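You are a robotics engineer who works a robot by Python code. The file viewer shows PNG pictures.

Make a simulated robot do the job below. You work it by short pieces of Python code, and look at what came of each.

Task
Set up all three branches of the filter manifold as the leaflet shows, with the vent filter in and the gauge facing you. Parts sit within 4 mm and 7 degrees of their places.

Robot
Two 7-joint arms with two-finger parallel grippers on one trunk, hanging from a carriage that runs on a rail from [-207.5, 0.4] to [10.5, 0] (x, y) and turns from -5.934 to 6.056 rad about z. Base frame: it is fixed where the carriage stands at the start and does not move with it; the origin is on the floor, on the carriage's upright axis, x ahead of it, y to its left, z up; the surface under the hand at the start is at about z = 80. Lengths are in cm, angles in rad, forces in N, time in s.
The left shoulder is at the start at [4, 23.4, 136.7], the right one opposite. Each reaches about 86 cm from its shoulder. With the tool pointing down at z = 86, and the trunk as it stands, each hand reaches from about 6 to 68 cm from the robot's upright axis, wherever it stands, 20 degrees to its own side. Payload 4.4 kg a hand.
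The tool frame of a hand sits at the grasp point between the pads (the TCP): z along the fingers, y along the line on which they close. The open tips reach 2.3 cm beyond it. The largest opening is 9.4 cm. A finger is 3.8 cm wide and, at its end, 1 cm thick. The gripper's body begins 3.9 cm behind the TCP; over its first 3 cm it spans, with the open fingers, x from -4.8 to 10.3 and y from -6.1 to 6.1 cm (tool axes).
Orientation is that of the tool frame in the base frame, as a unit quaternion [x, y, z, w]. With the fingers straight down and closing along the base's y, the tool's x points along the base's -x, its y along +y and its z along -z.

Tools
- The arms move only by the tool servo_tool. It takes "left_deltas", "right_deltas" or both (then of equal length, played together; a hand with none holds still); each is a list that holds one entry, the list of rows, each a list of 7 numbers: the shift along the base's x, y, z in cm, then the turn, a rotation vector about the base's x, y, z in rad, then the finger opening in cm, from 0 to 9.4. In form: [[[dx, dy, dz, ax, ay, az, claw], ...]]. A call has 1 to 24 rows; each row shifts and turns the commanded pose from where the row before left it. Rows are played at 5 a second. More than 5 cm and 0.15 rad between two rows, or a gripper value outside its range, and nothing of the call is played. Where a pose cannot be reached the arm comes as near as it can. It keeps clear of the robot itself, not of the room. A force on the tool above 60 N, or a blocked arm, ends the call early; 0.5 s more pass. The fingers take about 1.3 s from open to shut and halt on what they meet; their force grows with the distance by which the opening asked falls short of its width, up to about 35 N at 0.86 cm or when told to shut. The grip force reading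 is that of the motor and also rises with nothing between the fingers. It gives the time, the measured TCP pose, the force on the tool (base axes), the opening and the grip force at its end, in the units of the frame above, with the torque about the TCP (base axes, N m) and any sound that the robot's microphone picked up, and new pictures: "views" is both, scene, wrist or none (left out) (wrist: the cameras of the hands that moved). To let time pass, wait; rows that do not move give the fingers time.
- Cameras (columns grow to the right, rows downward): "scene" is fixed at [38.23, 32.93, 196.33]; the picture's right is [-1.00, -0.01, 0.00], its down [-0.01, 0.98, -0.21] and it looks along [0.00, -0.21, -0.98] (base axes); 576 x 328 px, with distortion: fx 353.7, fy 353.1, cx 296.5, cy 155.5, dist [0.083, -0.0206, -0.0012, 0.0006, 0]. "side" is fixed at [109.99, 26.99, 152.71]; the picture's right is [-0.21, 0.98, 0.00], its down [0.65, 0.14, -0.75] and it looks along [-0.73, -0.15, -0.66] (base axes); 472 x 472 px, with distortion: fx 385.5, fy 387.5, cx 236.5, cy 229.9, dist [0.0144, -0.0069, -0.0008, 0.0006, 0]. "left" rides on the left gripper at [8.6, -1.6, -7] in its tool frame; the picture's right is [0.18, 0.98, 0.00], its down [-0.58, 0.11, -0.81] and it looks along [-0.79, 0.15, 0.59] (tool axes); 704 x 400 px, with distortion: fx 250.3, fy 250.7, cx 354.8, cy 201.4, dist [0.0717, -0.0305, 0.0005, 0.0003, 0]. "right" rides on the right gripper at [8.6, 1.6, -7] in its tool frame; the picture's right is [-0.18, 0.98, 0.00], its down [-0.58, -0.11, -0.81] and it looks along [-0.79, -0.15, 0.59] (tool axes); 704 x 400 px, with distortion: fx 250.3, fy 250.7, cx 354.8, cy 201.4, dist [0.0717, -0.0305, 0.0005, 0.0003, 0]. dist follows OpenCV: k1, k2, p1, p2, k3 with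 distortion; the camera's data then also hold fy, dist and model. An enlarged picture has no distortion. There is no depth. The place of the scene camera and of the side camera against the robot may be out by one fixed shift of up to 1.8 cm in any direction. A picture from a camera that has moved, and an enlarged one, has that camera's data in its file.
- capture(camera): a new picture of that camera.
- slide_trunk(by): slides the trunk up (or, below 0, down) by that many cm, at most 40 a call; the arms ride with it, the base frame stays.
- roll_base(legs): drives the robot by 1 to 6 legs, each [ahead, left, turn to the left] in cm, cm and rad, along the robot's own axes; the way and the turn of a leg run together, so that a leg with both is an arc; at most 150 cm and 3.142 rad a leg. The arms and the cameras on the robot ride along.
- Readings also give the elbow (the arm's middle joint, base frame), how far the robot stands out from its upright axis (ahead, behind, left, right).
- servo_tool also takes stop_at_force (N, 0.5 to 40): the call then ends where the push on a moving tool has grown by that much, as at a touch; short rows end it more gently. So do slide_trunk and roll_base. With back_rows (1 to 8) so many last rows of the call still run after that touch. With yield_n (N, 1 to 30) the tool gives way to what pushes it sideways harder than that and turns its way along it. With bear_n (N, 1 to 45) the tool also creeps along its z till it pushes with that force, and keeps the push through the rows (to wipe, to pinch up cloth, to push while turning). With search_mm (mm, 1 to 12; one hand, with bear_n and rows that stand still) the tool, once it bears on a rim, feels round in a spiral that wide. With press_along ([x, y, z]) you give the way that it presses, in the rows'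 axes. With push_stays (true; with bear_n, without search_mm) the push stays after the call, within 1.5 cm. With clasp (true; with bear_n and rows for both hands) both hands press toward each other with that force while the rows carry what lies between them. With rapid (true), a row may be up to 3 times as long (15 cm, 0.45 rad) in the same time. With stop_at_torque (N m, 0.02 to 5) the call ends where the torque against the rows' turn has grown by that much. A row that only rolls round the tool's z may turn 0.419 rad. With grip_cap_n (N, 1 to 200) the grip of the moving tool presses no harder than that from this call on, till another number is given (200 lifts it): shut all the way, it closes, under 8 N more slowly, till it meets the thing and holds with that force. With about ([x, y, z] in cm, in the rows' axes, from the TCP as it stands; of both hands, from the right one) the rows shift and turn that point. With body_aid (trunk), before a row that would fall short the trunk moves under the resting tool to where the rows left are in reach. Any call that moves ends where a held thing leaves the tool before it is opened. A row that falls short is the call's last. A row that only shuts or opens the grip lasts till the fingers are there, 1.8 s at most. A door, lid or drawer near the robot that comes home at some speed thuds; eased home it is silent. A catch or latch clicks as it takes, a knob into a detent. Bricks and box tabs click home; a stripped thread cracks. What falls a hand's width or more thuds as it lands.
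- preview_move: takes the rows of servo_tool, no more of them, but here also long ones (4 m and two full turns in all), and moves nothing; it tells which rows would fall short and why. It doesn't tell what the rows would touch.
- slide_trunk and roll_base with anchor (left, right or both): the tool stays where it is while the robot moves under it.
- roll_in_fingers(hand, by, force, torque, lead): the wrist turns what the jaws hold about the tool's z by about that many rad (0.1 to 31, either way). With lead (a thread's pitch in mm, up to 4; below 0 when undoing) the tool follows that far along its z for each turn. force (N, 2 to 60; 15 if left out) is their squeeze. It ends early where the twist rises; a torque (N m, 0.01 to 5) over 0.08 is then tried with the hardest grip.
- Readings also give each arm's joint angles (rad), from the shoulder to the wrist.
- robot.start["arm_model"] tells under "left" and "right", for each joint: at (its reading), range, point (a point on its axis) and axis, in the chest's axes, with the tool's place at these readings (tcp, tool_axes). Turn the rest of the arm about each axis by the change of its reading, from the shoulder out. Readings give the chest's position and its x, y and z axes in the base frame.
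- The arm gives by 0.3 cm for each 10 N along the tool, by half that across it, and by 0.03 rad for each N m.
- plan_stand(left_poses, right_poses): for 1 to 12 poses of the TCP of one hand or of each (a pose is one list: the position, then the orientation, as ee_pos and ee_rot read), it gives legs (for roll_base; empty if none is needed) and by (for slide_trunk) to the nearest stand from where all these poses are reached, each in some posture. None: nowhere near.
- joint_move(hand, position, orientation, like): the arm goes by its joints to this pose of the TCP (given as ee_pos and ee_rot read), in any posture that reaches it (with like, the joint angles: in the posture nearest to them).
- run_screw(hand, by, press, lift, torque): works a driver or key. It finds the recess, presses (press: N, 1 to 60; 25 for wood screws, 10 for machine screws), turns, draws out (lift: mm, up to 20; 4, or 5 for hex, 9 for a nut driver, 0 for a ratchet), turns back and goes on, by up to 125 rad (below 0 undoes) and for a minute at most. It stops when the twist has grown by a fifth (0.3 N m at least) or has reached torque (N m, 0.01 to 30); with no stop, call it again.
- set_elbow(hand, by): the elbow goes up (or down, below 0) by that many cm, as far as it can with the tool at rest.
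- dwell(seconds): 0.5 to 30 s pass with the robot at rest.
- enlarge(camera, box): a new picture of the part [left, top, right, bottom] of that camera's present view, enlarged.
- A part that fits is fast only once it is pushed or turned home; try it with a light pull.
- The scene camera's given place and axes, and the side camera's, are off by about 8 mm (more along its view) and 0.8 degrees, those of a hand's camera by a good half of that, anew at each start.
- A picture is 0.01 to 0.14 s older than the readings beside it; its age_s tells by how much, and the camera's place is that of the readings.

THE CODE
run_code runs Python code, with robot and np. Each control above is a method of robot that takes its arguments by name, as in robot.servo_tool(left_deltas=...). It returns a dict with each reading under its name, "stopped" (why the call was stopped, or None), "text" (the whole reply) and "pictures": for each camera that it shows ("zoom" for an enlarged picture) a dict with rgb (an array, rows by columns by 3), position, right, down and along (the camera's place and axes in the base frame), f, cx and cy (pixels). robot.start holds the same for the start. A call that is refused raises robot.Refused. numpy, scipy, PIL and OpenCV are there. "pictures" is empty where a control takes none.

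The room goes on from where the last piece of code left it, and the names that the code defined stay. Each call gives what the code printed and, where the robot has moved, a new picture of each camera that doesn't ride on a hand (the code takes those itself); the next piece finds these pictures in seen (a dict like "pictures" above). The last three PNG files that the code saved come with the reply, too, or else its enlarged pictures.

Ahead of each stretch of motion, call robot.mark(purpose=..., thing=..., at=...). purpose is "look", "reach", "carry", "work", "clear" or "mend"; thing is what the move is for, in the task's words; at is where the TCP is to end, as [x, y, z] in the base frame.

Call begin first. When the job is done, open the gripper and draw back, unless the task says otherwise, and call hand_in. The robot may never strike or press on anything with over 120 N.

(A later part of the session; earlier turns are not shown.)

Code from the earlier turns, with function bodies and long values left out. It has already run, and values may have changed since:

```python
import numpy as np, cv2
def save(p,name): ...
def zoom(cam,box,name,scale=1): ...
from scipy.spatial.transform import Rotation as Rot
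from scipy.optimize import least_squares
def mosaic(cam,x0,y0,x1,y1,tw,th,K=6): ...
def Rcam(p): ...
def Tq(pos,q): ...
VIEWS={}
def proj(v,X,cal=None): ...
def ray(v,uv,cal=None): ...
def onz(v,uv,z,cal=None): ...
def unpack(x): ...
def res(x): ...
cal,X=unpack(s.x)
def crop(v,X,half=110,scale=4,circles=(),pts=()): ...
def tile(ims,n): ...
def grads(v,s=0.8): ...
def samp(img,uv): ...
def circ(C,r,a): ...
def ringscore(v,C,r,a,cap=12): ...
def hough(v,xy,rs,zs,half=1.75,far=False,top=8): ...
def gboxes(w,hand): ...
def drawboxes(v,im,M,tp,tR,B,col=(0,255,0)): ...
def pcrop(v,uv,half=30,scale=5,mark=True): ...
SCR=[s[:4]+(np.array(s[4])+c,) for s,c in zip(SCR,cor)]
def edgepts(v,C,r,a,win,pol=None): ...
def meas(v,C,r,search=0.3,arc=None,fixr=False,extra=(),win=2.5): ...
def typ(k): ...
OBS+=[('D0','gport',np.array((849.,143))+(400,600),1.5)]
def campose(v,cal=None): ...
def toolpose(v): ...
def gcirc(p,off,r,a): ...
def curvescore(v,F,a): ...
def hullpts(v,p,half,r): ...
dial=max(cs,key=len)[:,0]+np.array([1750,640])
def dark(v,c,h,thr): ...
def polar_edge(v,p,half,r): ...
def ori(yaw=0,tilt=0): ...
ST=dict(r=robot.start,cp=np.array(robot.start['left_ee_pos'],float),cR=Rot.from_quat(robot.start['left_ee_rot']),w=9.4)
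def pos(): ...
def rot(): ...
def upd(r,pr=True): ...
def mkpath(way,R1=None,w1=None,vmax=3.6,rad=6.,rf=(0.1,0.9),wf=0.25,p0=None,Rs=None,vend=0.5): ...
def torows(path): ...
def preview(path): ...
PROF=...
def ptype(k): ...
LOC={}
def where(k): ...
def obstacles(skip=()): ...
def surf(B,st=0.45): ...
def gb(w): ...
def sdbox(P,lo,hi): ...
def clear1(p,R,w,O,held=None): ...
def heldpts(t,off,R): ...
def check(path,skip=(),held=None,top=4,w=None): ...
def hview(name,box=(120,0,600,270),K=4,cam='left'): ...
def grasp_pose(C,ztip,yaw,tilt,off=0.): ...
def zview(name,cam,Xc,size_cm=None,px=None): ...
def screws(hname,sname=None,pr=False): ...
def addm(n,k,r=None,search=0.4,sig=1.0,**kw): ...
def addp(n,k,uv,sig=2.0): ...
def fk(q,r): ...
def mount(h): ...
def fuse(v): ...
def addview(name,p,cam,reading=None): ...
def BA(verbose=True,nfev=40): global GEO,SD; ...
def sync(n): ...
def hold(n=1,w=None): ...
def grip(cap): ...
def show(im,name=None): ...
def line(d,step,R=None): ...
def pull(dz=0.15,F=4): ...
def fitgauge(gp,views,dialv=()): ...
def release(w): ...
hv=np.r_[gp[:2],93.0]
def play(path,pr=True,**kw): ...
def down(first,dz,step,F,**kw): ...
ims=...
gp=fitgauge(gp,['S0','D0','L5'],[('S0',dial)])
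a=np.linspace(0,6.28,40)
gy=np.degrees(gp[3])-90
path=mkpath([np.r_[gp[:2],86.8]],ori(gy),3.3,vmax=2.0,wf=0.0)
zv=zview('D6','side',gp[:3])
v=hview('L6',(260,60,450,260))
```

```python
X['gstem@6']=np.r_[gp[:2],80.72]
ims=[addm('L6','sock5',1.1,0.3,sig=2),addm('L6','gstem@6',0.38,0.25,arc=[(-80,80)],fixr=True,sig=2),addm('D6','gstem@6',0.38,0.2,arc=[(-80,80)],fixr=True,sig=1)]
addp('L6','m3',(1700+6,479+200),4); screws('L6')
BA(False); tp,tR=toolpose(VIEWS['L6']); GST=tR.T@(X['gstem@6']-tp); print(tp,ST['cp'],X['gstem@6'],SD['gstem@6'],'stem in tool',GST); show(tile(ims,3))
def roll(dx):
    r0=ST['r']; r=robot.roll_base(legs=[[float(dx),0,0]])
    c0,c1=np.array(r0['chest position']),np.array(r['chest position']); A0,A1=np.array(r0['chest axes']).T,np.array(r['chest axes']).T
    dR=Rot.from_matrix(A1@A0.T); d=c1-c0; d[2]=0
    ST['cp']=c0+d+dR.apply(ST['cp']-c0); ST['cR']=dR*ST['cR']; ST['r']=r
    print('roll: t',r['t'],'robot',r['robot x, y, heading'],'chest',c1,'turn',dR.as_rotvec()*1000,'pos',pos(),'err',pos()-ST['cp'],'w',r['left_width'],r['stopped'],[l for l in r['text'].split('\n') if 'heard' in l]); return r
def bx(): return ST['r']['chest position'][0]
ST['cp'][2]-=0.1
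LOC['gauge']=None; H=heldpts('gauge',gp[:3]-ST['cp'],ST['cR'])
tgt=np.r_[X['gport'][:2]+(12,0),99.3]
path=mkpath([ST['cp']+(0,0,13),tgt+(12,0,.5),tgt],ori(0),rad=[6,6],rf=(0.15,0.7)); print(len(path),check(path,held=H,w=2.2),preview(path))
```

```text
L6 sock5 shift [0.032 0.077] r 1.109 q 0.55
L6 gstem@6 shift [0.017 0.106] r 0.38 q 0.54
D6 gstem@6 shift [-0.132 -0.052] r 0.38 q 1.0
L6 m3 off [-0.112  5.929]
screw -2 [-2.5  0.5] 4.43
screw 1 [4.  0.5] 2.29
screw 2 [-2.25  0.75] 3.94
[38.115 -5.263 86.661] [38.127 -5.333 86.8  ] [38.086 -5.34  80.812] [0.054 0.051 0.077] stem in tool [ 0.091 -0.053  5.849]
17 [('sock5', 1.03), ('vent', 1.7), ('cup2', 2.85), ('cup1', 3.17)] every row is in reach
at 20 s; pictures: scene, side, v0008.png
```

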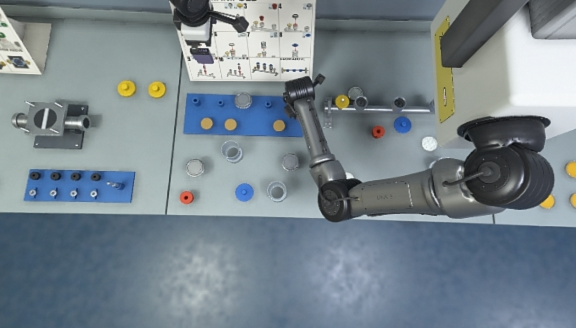

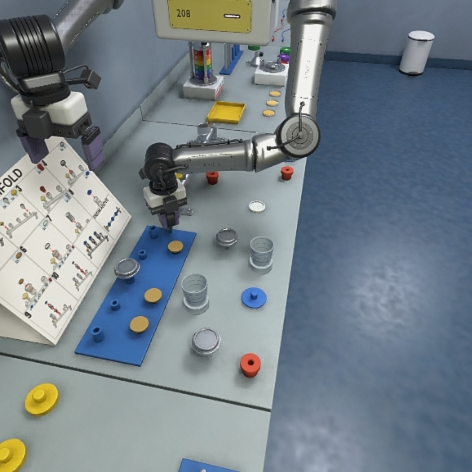

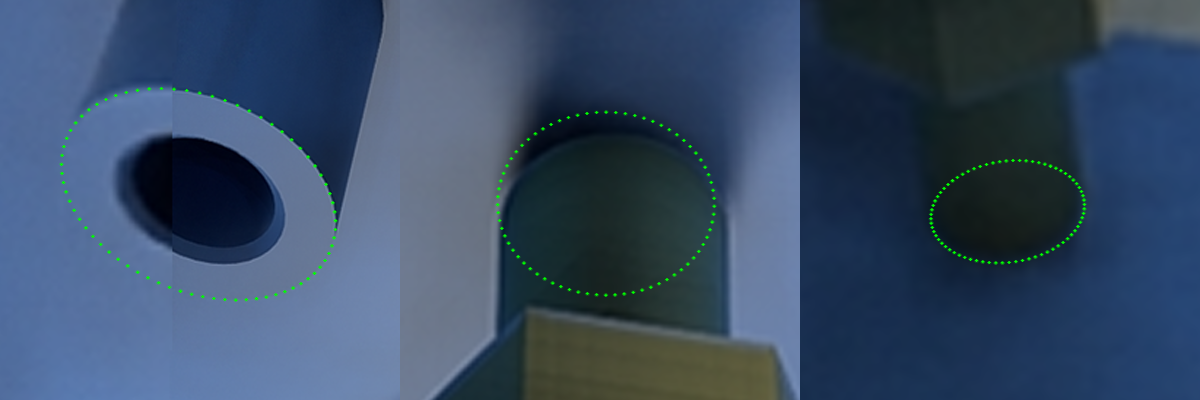

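```python
OBS[:]=[o for o in OBS if o[1]!='gstem@6' and not(o[0]=='L6' and o[1]=='sock5')]; SCR[:]=[s for s in SCR if not(s[1]=='L6' and s[3]==1)]
robot.mark(purpose='carry',thing='gauge to its port, dial to the front',at=[float(X['gport'][0]),float(X['gport'][1]),93.0])
r=play(path)
if not r['stopped']:
    r=roll(-12); print(r['text'])
```

```text
t 24.0 pos [ 0.9  -7.39 99.29] err [ 0.203  0.019 -0.01 ] rerr [-2.  2.  0.] F [0.8, -0.2, -0.5] T [-0.02, -0.03, -0.01] w 2.14 g 23.6 elb [25.88, 12.43, 108.02]  
roll: t 25.1 robot [-12.5, 0.28, 0.002] chest [-12.62  -0.08 136.7 ] turn [0.  3.2 0. ] pos [-11.98  -7.34  99.31] err [0.122 0.169 0.012] w 2.14 None []
t: 25.1
left_ee_pos: [-11.98, -7.34, 99.31]
left_ee_rot: [0.0, 1.0, -0.001, -0.002]
left_contact_force: [-0.1, -1.0, 0.1]
left_wrist_torque: [0.0, -0.1, -0.01]
left_width: 2.14
left_gripper_force: 23.5
left_joint angles: [0.696, -0.227, -2.108, 2.204, 0.735, -1.873, 2.536]
left_elbow: [13.54, 12.12, 108.17]
right_ee_pos: [48.28, -11.64, 118.35]
right_ee_rot: [0.0, 1.0, 0.0, -0.001]
right_contact_force: [-1.5, -0.6, 0.1]
right_wrist_torque: [0.0, -0.04, -0.02]
right_width: 9.39
right_gripper_force: 0.1
right_joint angles: [1.121, 0.274, -0.831, 1.374, 0.967, -2.011, 0.792]
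right_elbow: [25.74, -31.35, 122.5]
trunk travel left (down, up): [-50.3, 26.7]
robot x, y, heading: [-12.5, 0.28, 0.002]
stands out: [66.2, 11.2, 30.3, 39.7]
chest position: [-12.62, -0.08, 136.7]
chest axes: [[1.0, 0.0, -0.0032], [0.0, 1.0, 0.0], [0.0032, 0.0, 1.0]]
at 25 s; pictures: scene, side
```

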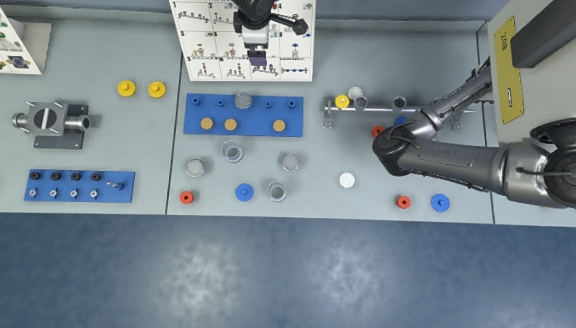

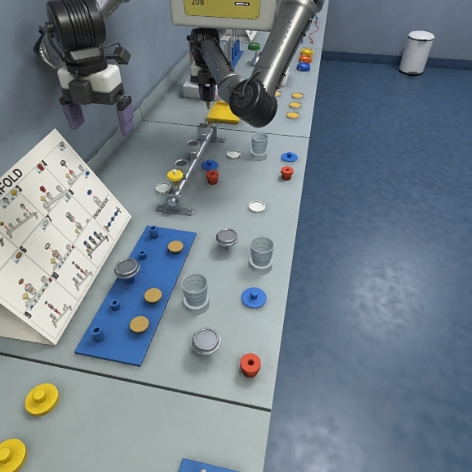

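```python
ST['cR']=ori(0); ST['cp']=(ST['cp']+pos())/2+(0.05,0,0)
print(X['cup2'],X['cup3'],X['gport'])
path=mkpath([np.array([-11.42,-7.58,95.5])],vmax=1.5); play(path); print(ST['r']['chest position'],ST['r']['chest axes'])
v=hview('L7',(120,0,600,280)); print(v['dd'],v['tp']); zv=zview('D7','side',X['gport']+(0,0,4))
show(v['rgb'][0:1150,450:2400]); show(cv2.resize(zv['rgb'],None,fx=2,fy=2,interpolation=cv2.INTER_CUBIC))
```

```text
[ 6.539 -7.578 90.394] [-5.504 -7.57  90.393] [-11.303  -7.409  88.506]
t 26.5 pos [-11.    -7.48  95.43] err [ 0.42  0.1  -0.07] rerr [-2.  2.  0.] F [0.1, 0.3, -1.4] T [0.01, 0.0, -0.03] w 2.14 g 23.4 elb [13.28, 13.73, 107.61]  
[-12.35, -0.03, 136.61] [[1.0, 0.0, 0.0001], [0.0, 1.0, 0.0001], [-0.0001, -0.0001, 1.0]]
L7 camera in tool [ 8.6 -1.6 -7. ] rot [-0.  0. -0.]
(array([0.119, 0.04 , 0.044]), array([ 0.957, -0.355, -0.356])) [-10.94   -7.46   95.452]
at 27 s; pictures: scene, side, v0009.png, v0010.png
```

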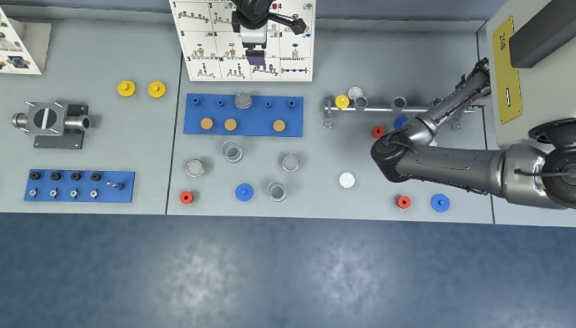

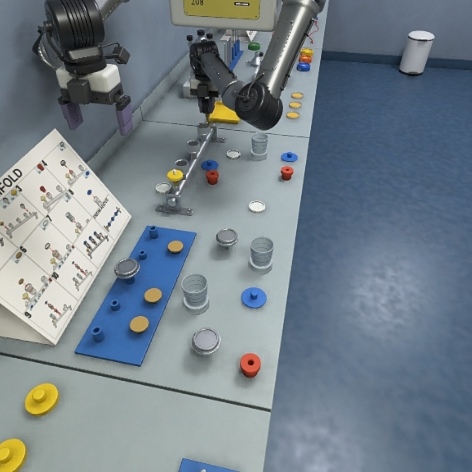

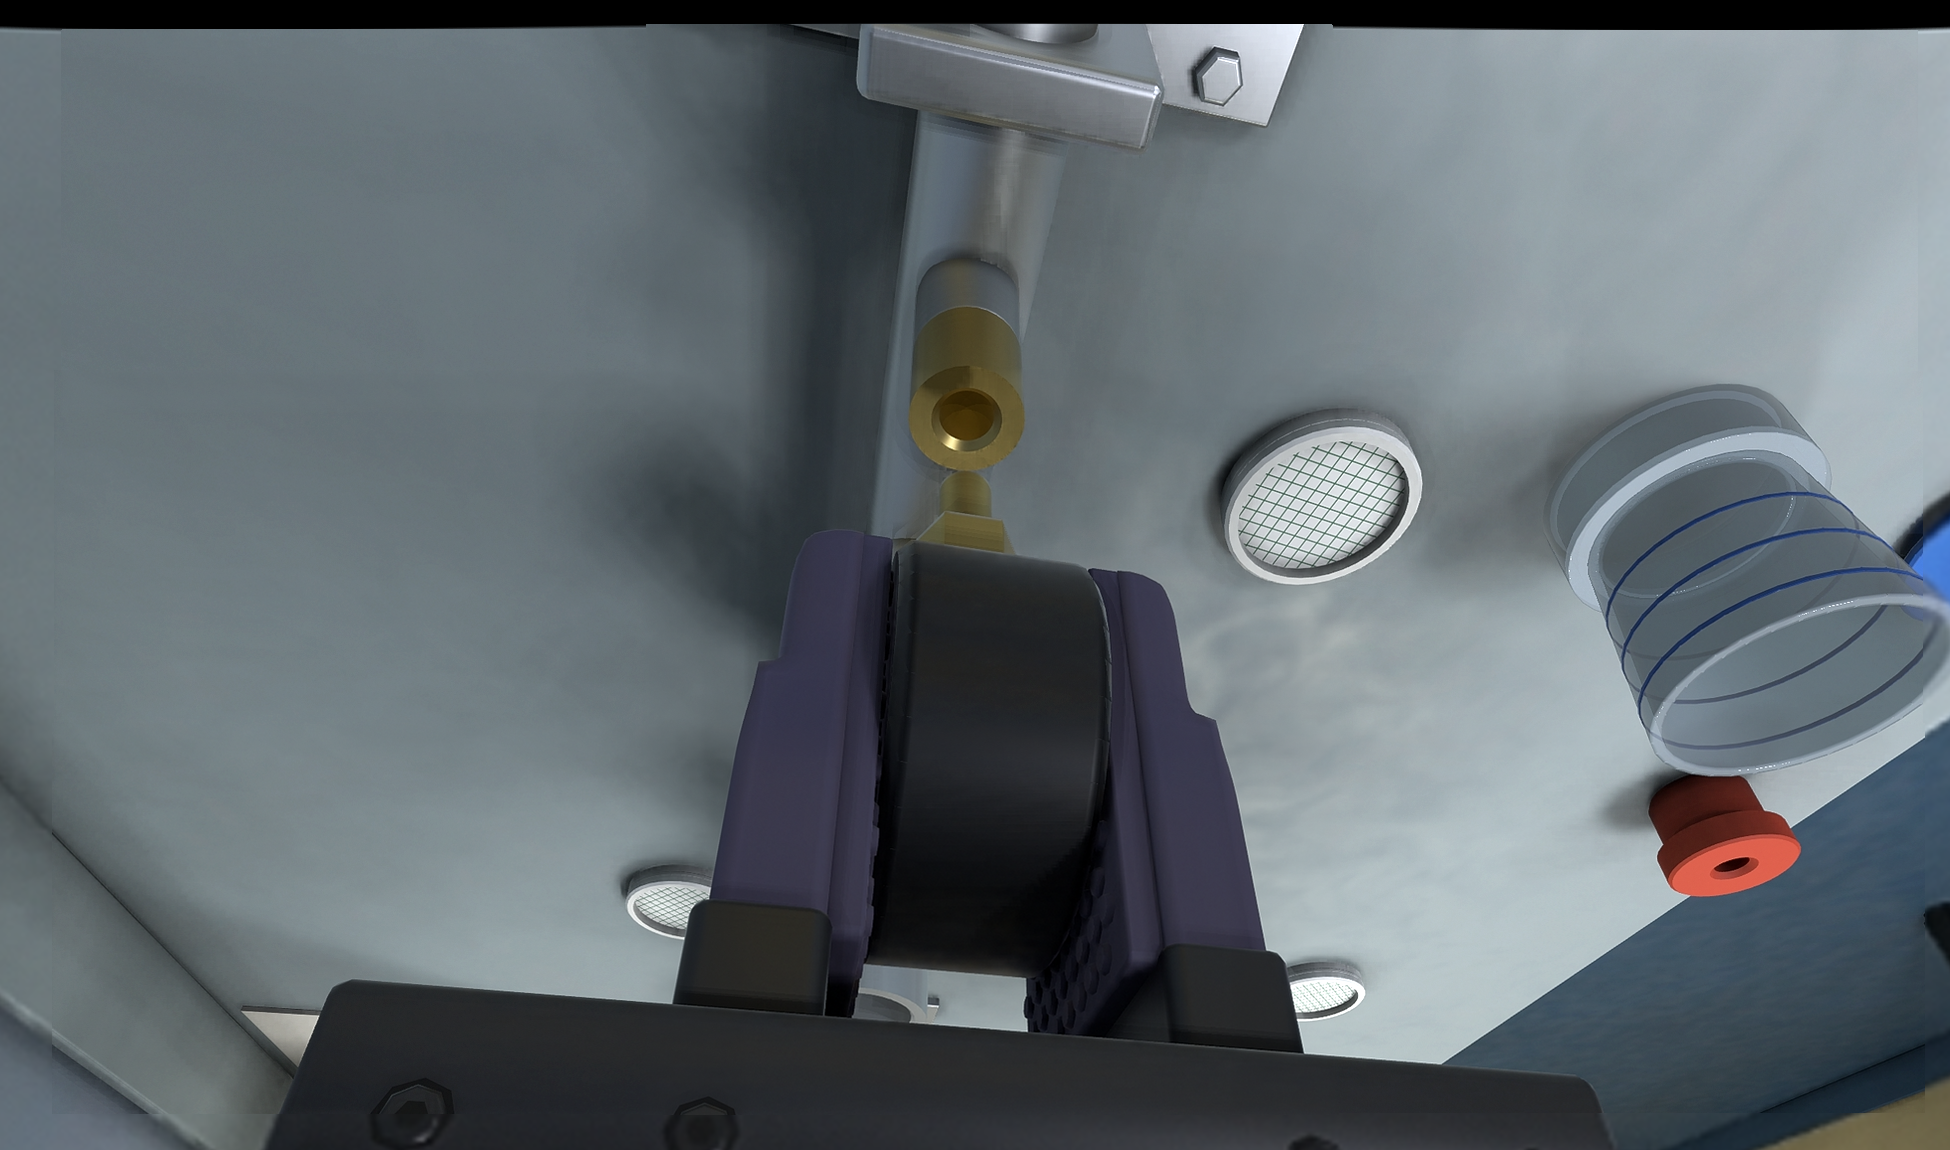

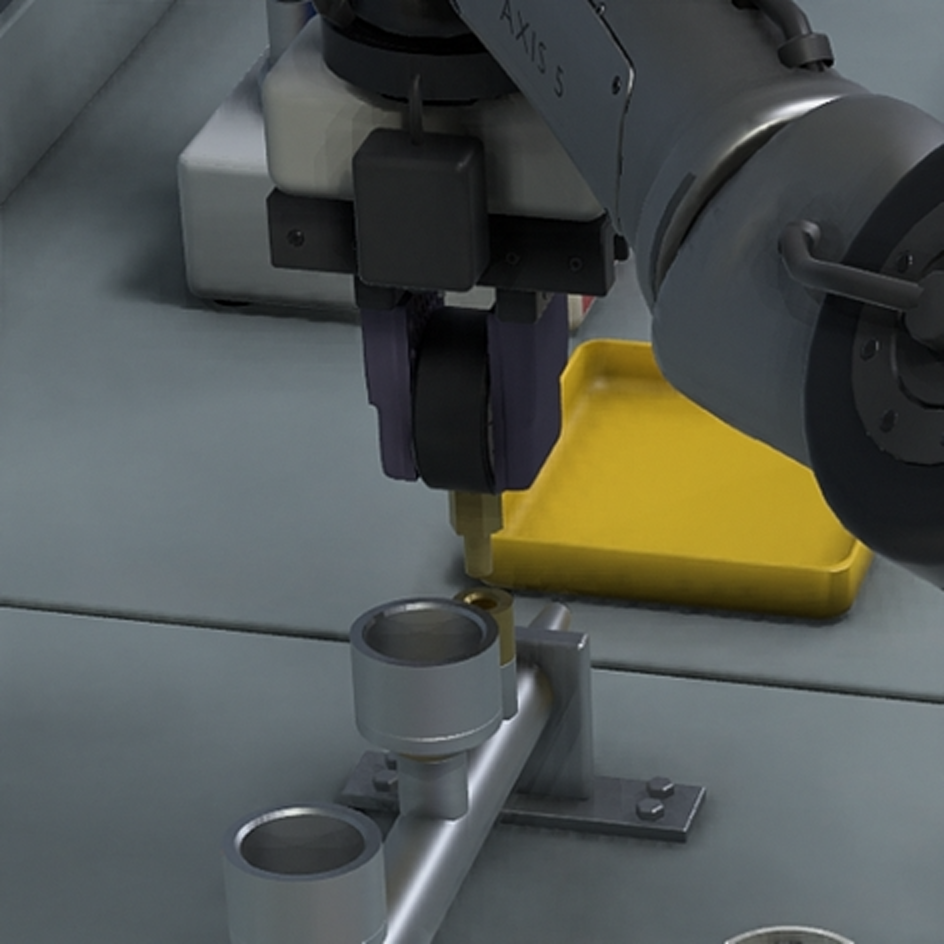

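```python
X['gport']=np.array([-11.48,-7.56,88.5]); OBS[:]=[o for o in OBS if o[1]!='gport']
VIEWS['L7']['ps']=np.array([3,2,1,1,1,1.])
ims=[addm('L7','gport',0.9,0.4,sig=1.2),addm('L7','mem3',sig=2.5),addm('L7','fun3',sig=2.5),addm('L7','stop3',sig=1.5),addm('D7','gport',0.53,0.2,arc=[(60,240)],fixr=True,sig=1.2)]
screws('L7')
X['gstem@7']=VIEWS['L7']['tp']+(0,0,-5.95)
ims+=[addm('L7','gstem@7',0.39,0.15,arc=[(-85,85)],fixr=True,sig=1.5),addm('D7','gstem@7',0.39,0.25,arc=[(-85,85)],fixr=True,sig=1)]
BA(); tp,tR=toolpose(VIEWS['L7']); print(tp,X['gstem@7'],SD['gstem@7'],X['gport'],SD['gport'],'stem in tool',tR.T@(X['gstem@7']-tp)); show(tile(ims,4))
```

```text
L7 gport shift [0.029 0.005] r 0.895 q 0.95
L7 mem3 shift [0.015 0.008] r 2.471 q 0.93
L7 fun3 shift [-0.029 -0.08 ] r 2.627 q 0.84
L7 stop3 shift [-0.095 -0.142] r 2.014 q 0.85
D7 gport shift [ 0.344 -0.014] r 0.53 q 0.64
screw -2 [-0.75  0.75] 2.51
screw 1 [-4.  6.] 0.86
screw 2 [ 6.   -3.75] 1.01
L7 gstem@7 shift [ 0.071 -0.013] r 0.39 q 0.72
D7 gstem@7 shift [ 1.001 -0.005] r 0.39 q 0.53
cost 36.7 n 341 geo [ 2.624  2.162  3.938 -4.837  1.861  0.419  2.25   0.081]
scene [-0.965  1.291  0.489] [ 15.542   7.845 -19.371] sd [0.199 0.16  0.166] [1.44  1.753 1.218]
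side [ 0.678  1.318 -0.537] [-7.492  5.708 -0.706] sd [0.119 0.082 0.149] [0.741 1.183 1.094]
left [ 0.109 -0.473 -0.566] [-3.098 -3.015 -1.187] sd [0.014 0.041 0.048] [1.56  1.214 0.969]
L2 [-0.041  0.027 -0.049] [-0.008  0.014  0.064]
L3 [ 0.022 -0.052  0.043] [-1.223 -0.287  0.179]
L4 [ 0.056 -0.017  0.01 ] [ 0.564  0.11  -0.224]
L5 [-0.048  0.005  0.008] [ 0.631 -0.166 -1.629]
L6 [ 0.004 -0.08  -0.03 ] [ 0.07   0.251 -0.082]
L7 [ 0.046 -0.018  0.02 ] [0.977 0.029 1.489]
bad [('D7', 'gstem@7', [2.7, 0.0])]
[-10.894  -7.478  95.472] [-10.585  -7.456  89.201] [0.107 0.076 0.08 ] [-11.373  -7.563  88.475] [0.112 0.075 0.071] stem in tool [-0.32   0.025  6.271]
at 27 s; pictures: v0011.png
```

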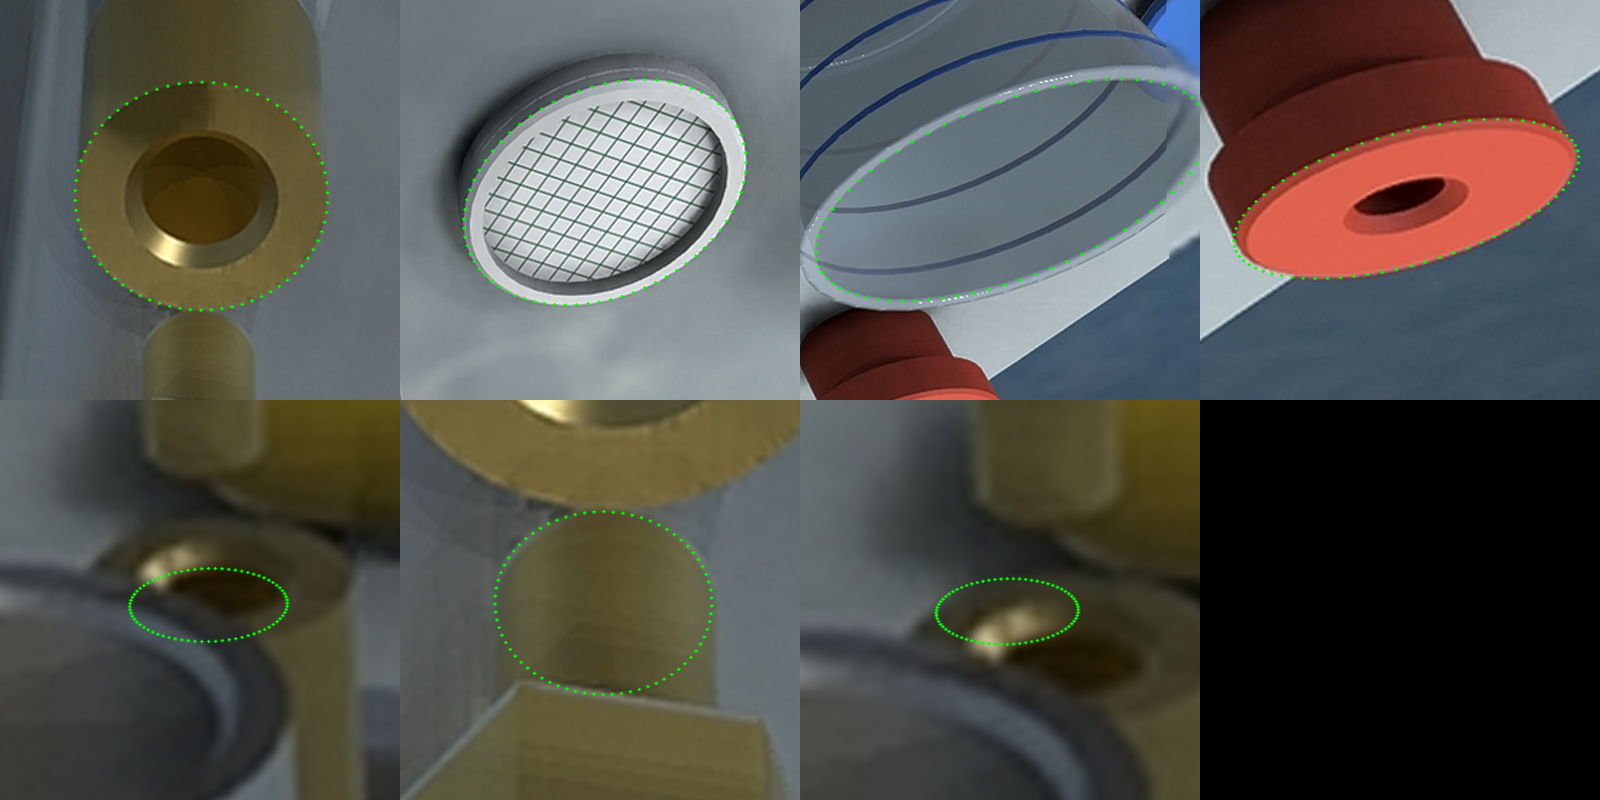

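```python
def drop(n,k): OBS[:]=[o for o in OBS if not(o[0]==n and o[1]==k)]
drop('D7','gport'); drop('D7','gstem@7'); uvs=[o for o in OBS if o[1]=='gstem@7'][0][2]; drop('L7','gstem@7')
BA(False); v=VIEWS['L7']; tp,tR=toolpose(v); st=onz(v,uvs,tp[2]-5.95); print(tp,'stem',st,st-tp,'port',X['gport'],SD['gport'],X['cup3'])
ST['cp']=np.array([-11.0,-7.56,95.47]); want=X['gport'][:2]-(st-tp)[:2]; print(want)
show(crop(VIEWS['D7'],X['gport']+(0,0,1),50,8,[(st,.39),(X['gport'],.9)]))
play(mkpath([np.r_[want,94.85]],vmax=0.5))
v=hview('L8',(260,60,450,260)); print(v['dd'],v['tp']); v['ps']=np.array([2,1.5,1,1,1,1.]); screws('L8')
ims=[addm('L8','gport',0.9,0.25,arc=[(-130,130)],fixr=True,sig=1.2)]; BA(False); tp2,_=toolpose(v); T=tp2+st-tp
print('tool',tp2,'cp',ST['cp'],'port-stem',X['gport']-T)
show(tile([crop(VIEWS['L8'],X['gport']+(0,0,.5),100,4,[(T,.39),(X['gport'],.9)]),crop(VIEWS['D_L8'],X['gport']+(0,0,1),50,8,[(T,.39),(X['gport'],.9)])],2))
```

```text
[-10.919  -7.461  95.45 ] stem [-10.849  -7.464  89.5  ] [ 0.07  -0.003 -5.95 ] port [-11.439  -7.546  88.51 ] [0.118 0.076 0.073] [-5.513 -7.559 90.397]
[-11.509  -7.543]
t 27.4 pos [-11.52  -7.66  94.8 ] err [-0.011 -0.117 -0.05 ] rerr [-2.  2.  0.] F [0.0, 0.1, -0.6] T [0.0, -0.03, 0.0] w 2.14 g 23.5 elb [13.15, 13.93, 107.2]  
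L8 camera in tool [ 8.6 -1.6 -7. ] rot [ 0.  0. -0.]
(array([0.066, 0.133, 0.026]), array([ 3.345, -1.253, -0.756])) [-11.487  -7.594  94.813]
screw -2 [0.75 0.  ] 2.61
screw 1 [-6.   -1.25] 1.54
screw 2 [ 5.5  -5.25] 0.98
L8 gport shift [-0.099 -0.087] r 0.893 q 0.98
tool [-11.438  -7.54   94.837] cp [-11.509  -7.543  94.85 ] port-stem [-0.101 -0.03  -0.381]
at 27 s; pictures: scene, side, v0012.png, v0013.png
```

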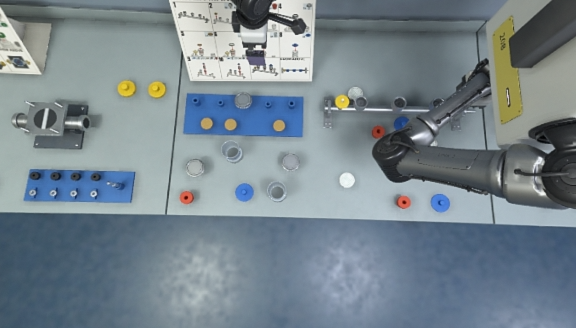

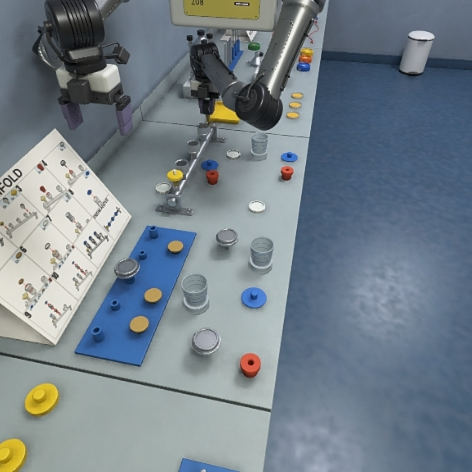

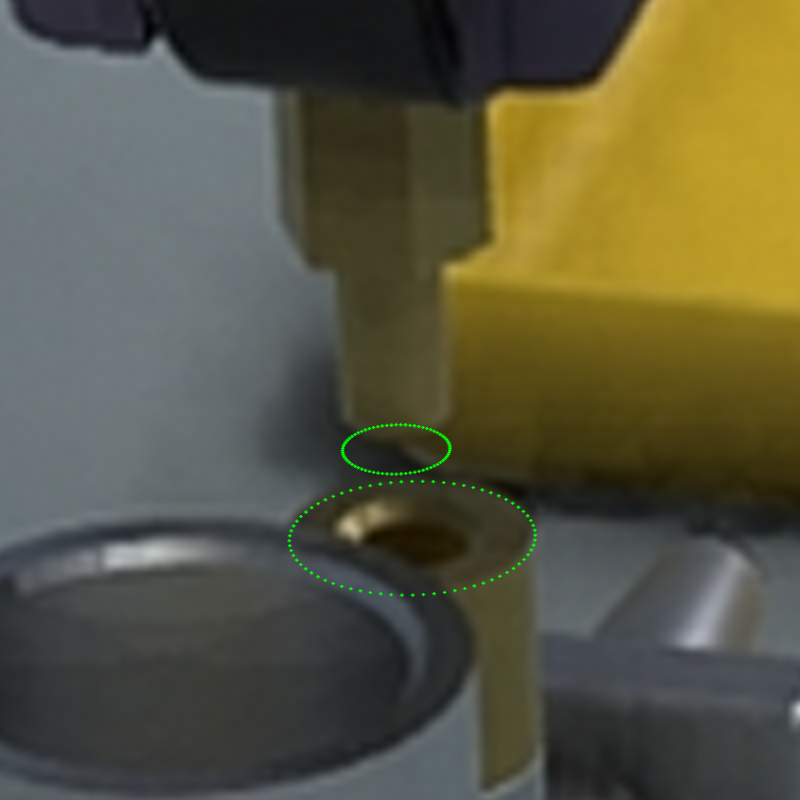

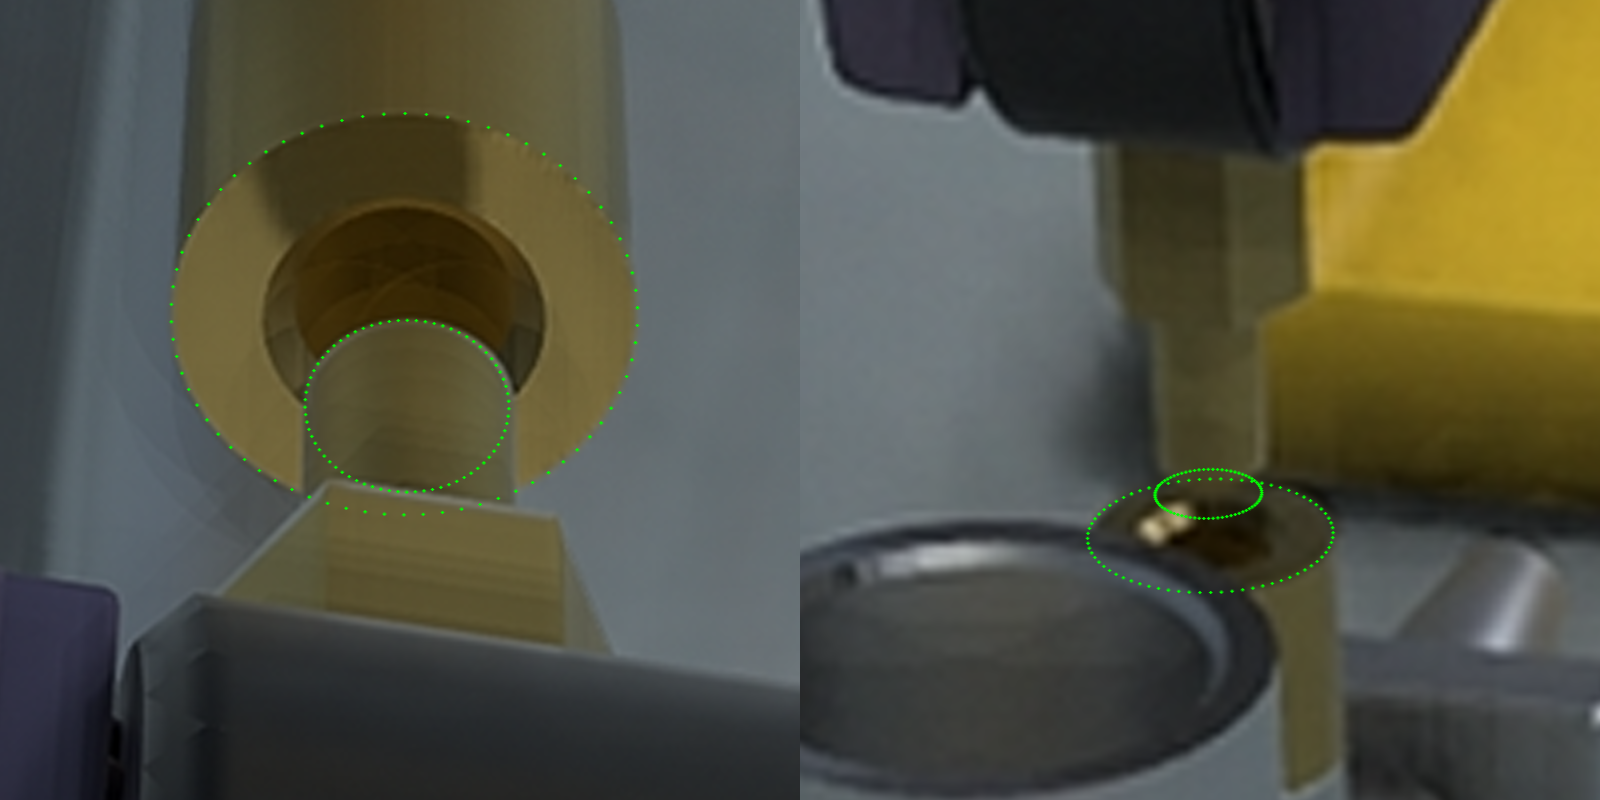

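```python
robot.mark(purpose='work',thing='push the gauge into its port',at=[-11.45,-7.56,92.9])
r=down((-11.46,-7.565,94.6),2.3,0.2,7)
```

```text
t 30.5 pos [-11.46  -7.59  92.93] err [ 0.    -0.025  0.002] rerr [ 2. -2. -2.] F [-0.9, -2.4, -0.2] T [0.01, -0.1, -0.01] w 2.14 g 23.3 elb [12.89, 13.95, 106.98] STOP stopped in row 13 (left hand): the force on the tool changed by as much as was asked; the commanded pose now l ['heard: snap']
at 31 s; pictures: scene, side
```

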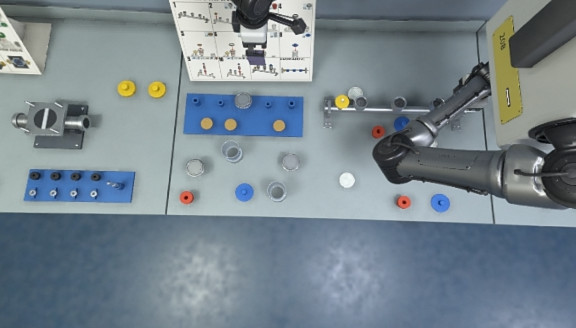

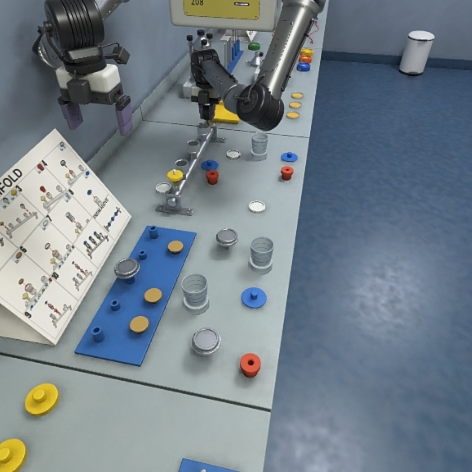

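```python
robot.mark(purpose='work',thing='light pull on the gauge',at=[-11.45,-7.56,93.1])
r=pull(0.2,4)
if r['stopped']:
    LOC['gauge']=np.r_[X['gport'][:2],92.4]; PROF['gauge']=[(1.1,-2.5,2.5),(.8,-5.5,-2.5)]
    X['gaugeA']=LOC['gauge']+(1.4,0,0); X['gaugeB']=LOC['gauge']-(1.4,0,0)
    robot.mark(purpose='clear',thing='gauge',at=[-11.45,-7.56,99])
    release(3.6)
    hv=np.r_[X['stop2'][:2],91.5]
    path=mkpath([ST['cp']+(0,0,6.2),hv+(0,0,7),hv],ori(0),5.6,rad=[2.0,5],wf=0.3)
    print(len(path),check(path),preview(path),X['stop2'])
    print([(yaw,min((round(float(v),2),k) for k,v in clear1(*grasp_pose(X['stop2'],82.35,yaw,0),5.2,obstacles(('stop2',))).items())) for yaw in(-40,-20,-10,0)])
```

```text
t 31.6 pos [-11.46  -7.59  92.93] err [ 0.    -0.025 -0.001] rerr [ 0. -2. -2.] F [0.0, -2.3, 0.1] T [-0.03, -0.11, 0.02] w 2.14 g 23.1 elb [12.83, 14.12, 106.91] STOP stopped in row 3 (left hand): the force on the tool changed by as much as was asked; the commanded pose now li 
t 32.5 pos [-11.43  -7.57  92.87] err [ 0.03  -0.005 -0.061] rerr [ 2. -2. -2.] F [0.2, -0.6, -0.6] T [0.01, -0.04, 0.02] w 3.67 g 0.0 elb [12.83, 14.12, 106.91]  
13 [('gauge', 0.64), ('gaugeB', 0.64), ('gaugeA', 0.65), ('cup2', 2.23)] every row is in reach [11.566 -0.285 83.188]
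[(-40, (1.63, 'tube')), (-20, (1.52, 'tube')), (-10, (1.16, 'cup2')), (0, (1.19, 'cup2'))]
at 32 s; pictures: scene, side
```

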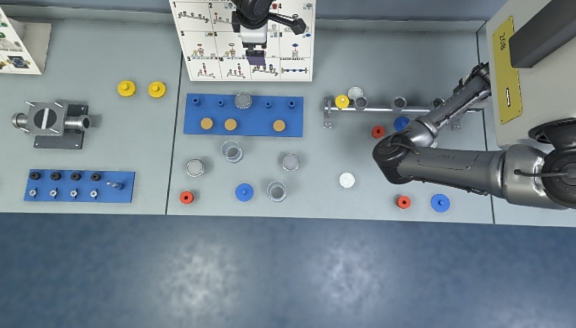

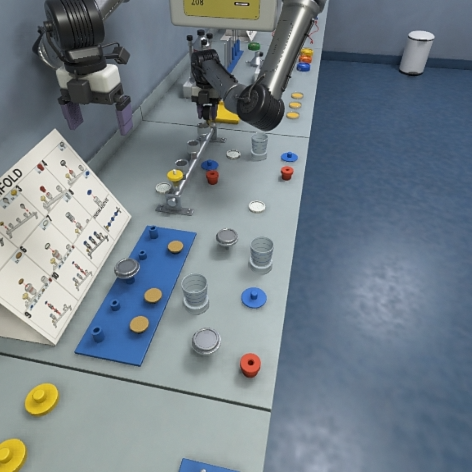

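```python
ST['cp'][2]-=0.04
hv=np.r_[X['stop2'][:2],91.5]
path=mkpath([ST['cp']+(0,0,6.5),hv+(0,0,7),hv],ori(0),5.2,rad=[2.0,5],wf=0.3)
robot.mark(purpose='reach',thing='red stopper for branch 1',at=[float(hv[0]),float(hv[1]),84.7])
play(path)
v=hview('L9',(120,0,600,280)); print(v['dd'],v['tp']); screws('L9'); show(v['rgb'][0:1150,450:2400])
zs=zview('S9','scene',X['gport']+(0,0,3)); zd=zview('D9','side',X['gport']+(0,0,3)); show(cv2.resize(tile([zs['rgb'],zd['rgb']],2),None,fx=1.6,fy=1.6,interpolation=cv2.INTER_CUBIC))
```

```text
t 35.4 pos [11.53 -0.02 91.47] err [-0.036  0.265 -0.03 ] rerr [-2.  0. -4.] F [0.3, -0.4, 0.6] T [-0.03, -0.01, 0.0] w 5.19 g 0.1 elb [21.56, 30.35, 115.06]  
L9 camera in tool [ 8.6 -1.6 -7. ] rot [ 0.  0. -0.]
(array([ 0.12 , -0.079, -0.019]), array([-2.489,  0.183,  3.09 ])) [11.59  -0.06  91.461]
screw -2 [-0.25  0.25] 2.73
screw 1 [-0.5   0.25] 3.23
screw 2 [-0.25  0.  ] 3.03
at 35 s; pictures: scene, side, v0014.png, v0015.png
```

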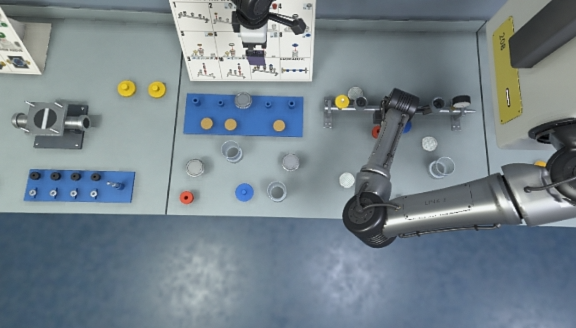

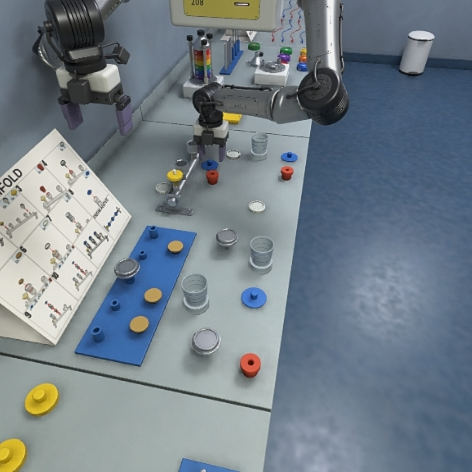

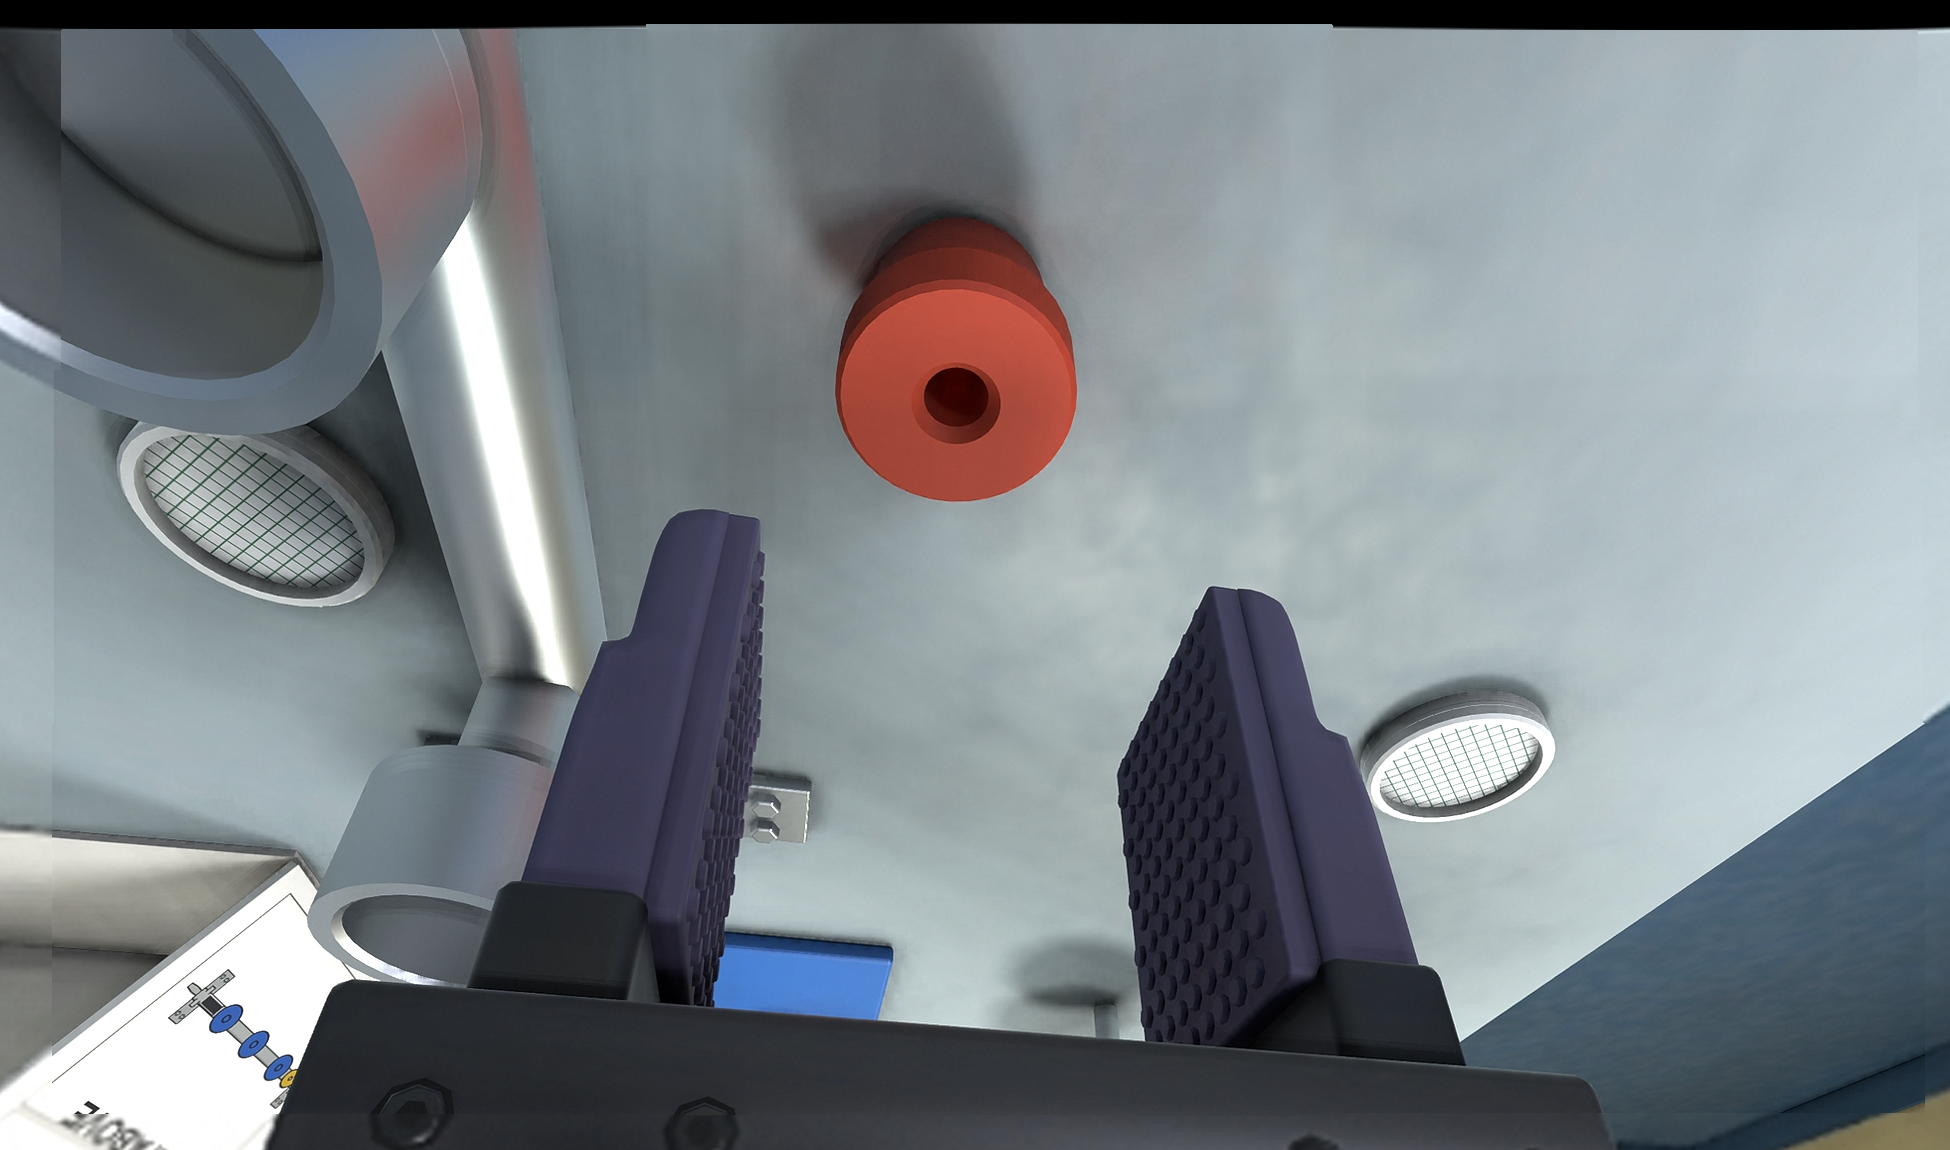

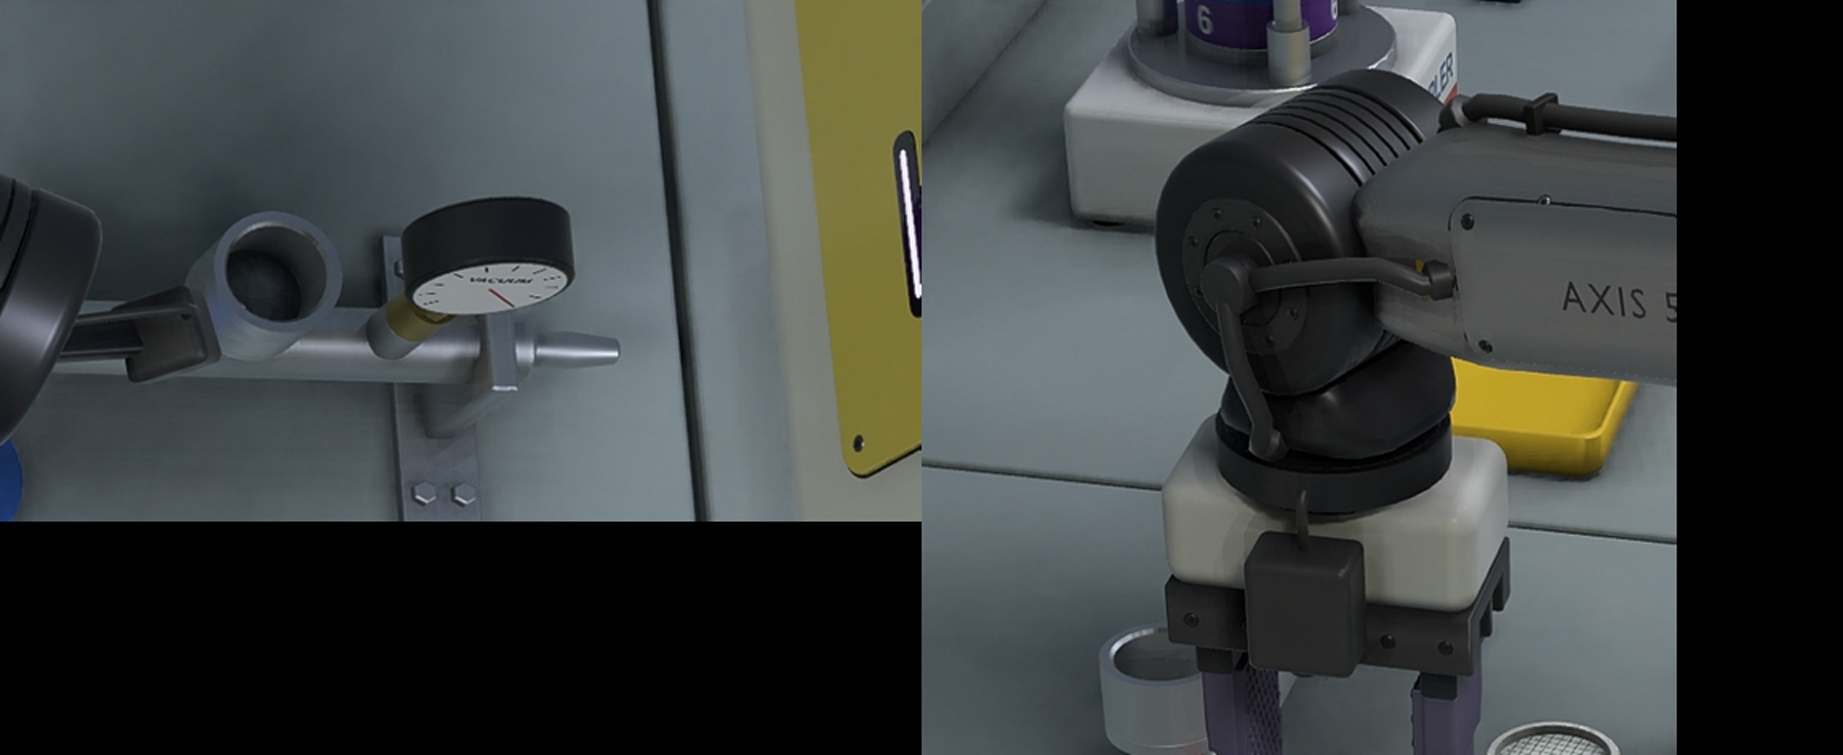

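```python
ims=[addm('L9','stop2',sig=2),addm('L9','mem1',sig=2),addm('L9','mem2',sig=2.5),addm('S9','cup3',sig=1)]
BA(); print(toolpose(VIEWS['L9'])[0],ST['cp'],X['stop2']); show(tile(ims,4))
print([tuple(map(float,h)) for h in hough(VIEWS['L9'],X['stop2'][:2],np.arange(0.3,2.2,.01),np.arange(79.8,83.5,.01),half=1.0,top=8)])
print([tuple(map(float,h)) for h in hough(VIEWS['L9'],X['stop2'][:2],np.arange(0.3,2.2,.01),np.arange(82.5,83.5,.01),half=1.4,top=4,far=True)])
```

```text
L9 stop2 shift [0.041 0.023] r 1.996 q 0.96
L9 mem1 shift [0.078 0.017] r 2.485 q 0.82
L9 mem2 shift [ 0.155 -0.098] r 2.397 q 0.74
S9 cup3 shift [0.056 0.015] r 1.653 q 0.89
cost 33.7 n 353 geo [ 2.619  2.162  3.939 -4.835  1.861  0.418  2.25   0.081]
scene [-0.987  1.311  0.493] [ 15.769   8.104 -19.732] sd [0.192 0.155 0.152] [1.394 1.669 1.097]
side [ 0.726  1.303 -0.524] [-7.607  5.179 -0.808] sd [0.114 0.079 0.143] [0.687 1.093 1.017]
left [ 0.107 -0.469 -0.563] [-2.738 -2.788 -1.019] sd [0.013 0.041 0.046] [1.493 1.156 0.942]
L4 [ 0.068 -0.022  0.016] [ 0.52   0.074 -0.212]
L5 [-0.049  0.     0.011] [ 0.603 -0.321 -1.454]
L6 [ 0.003 -0.082 -0.031] [ 0.055  0.241 -0.07 ]
L7 [ 0.007 -0.022 -0.006] [ 1.498 -0.08   0.433]
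L8 [0.061 0.057 0.028] [ 0.164 -0.081 -0.024]
L9 [-0.023 -0.014 -0.026] [1.148 0.363 0.146]
bad []
[11.567 -0.074 91.435] [11.566 -0.285 91.5  ] [11.567 -0.276 83.191]
[(0.54, 83.08, 5.99), (0.55, 83.11, 5.99), (1.89, 83.28, 4.48), (1.99, 83.18, 3.84), (2.0, 83.21, 3.83), (0.75, 83.32, 3.51), (2.0, 82.2, 3.23), (1.63, 80.34, 3.04)]
[(1.99, 83.18, 6.0), (0.74, 83.28, 4.6), (0.54, 83.08, 4.57), (0.3, 83.48, 2.8)]
at 35 s; pictures: v0016.png
```

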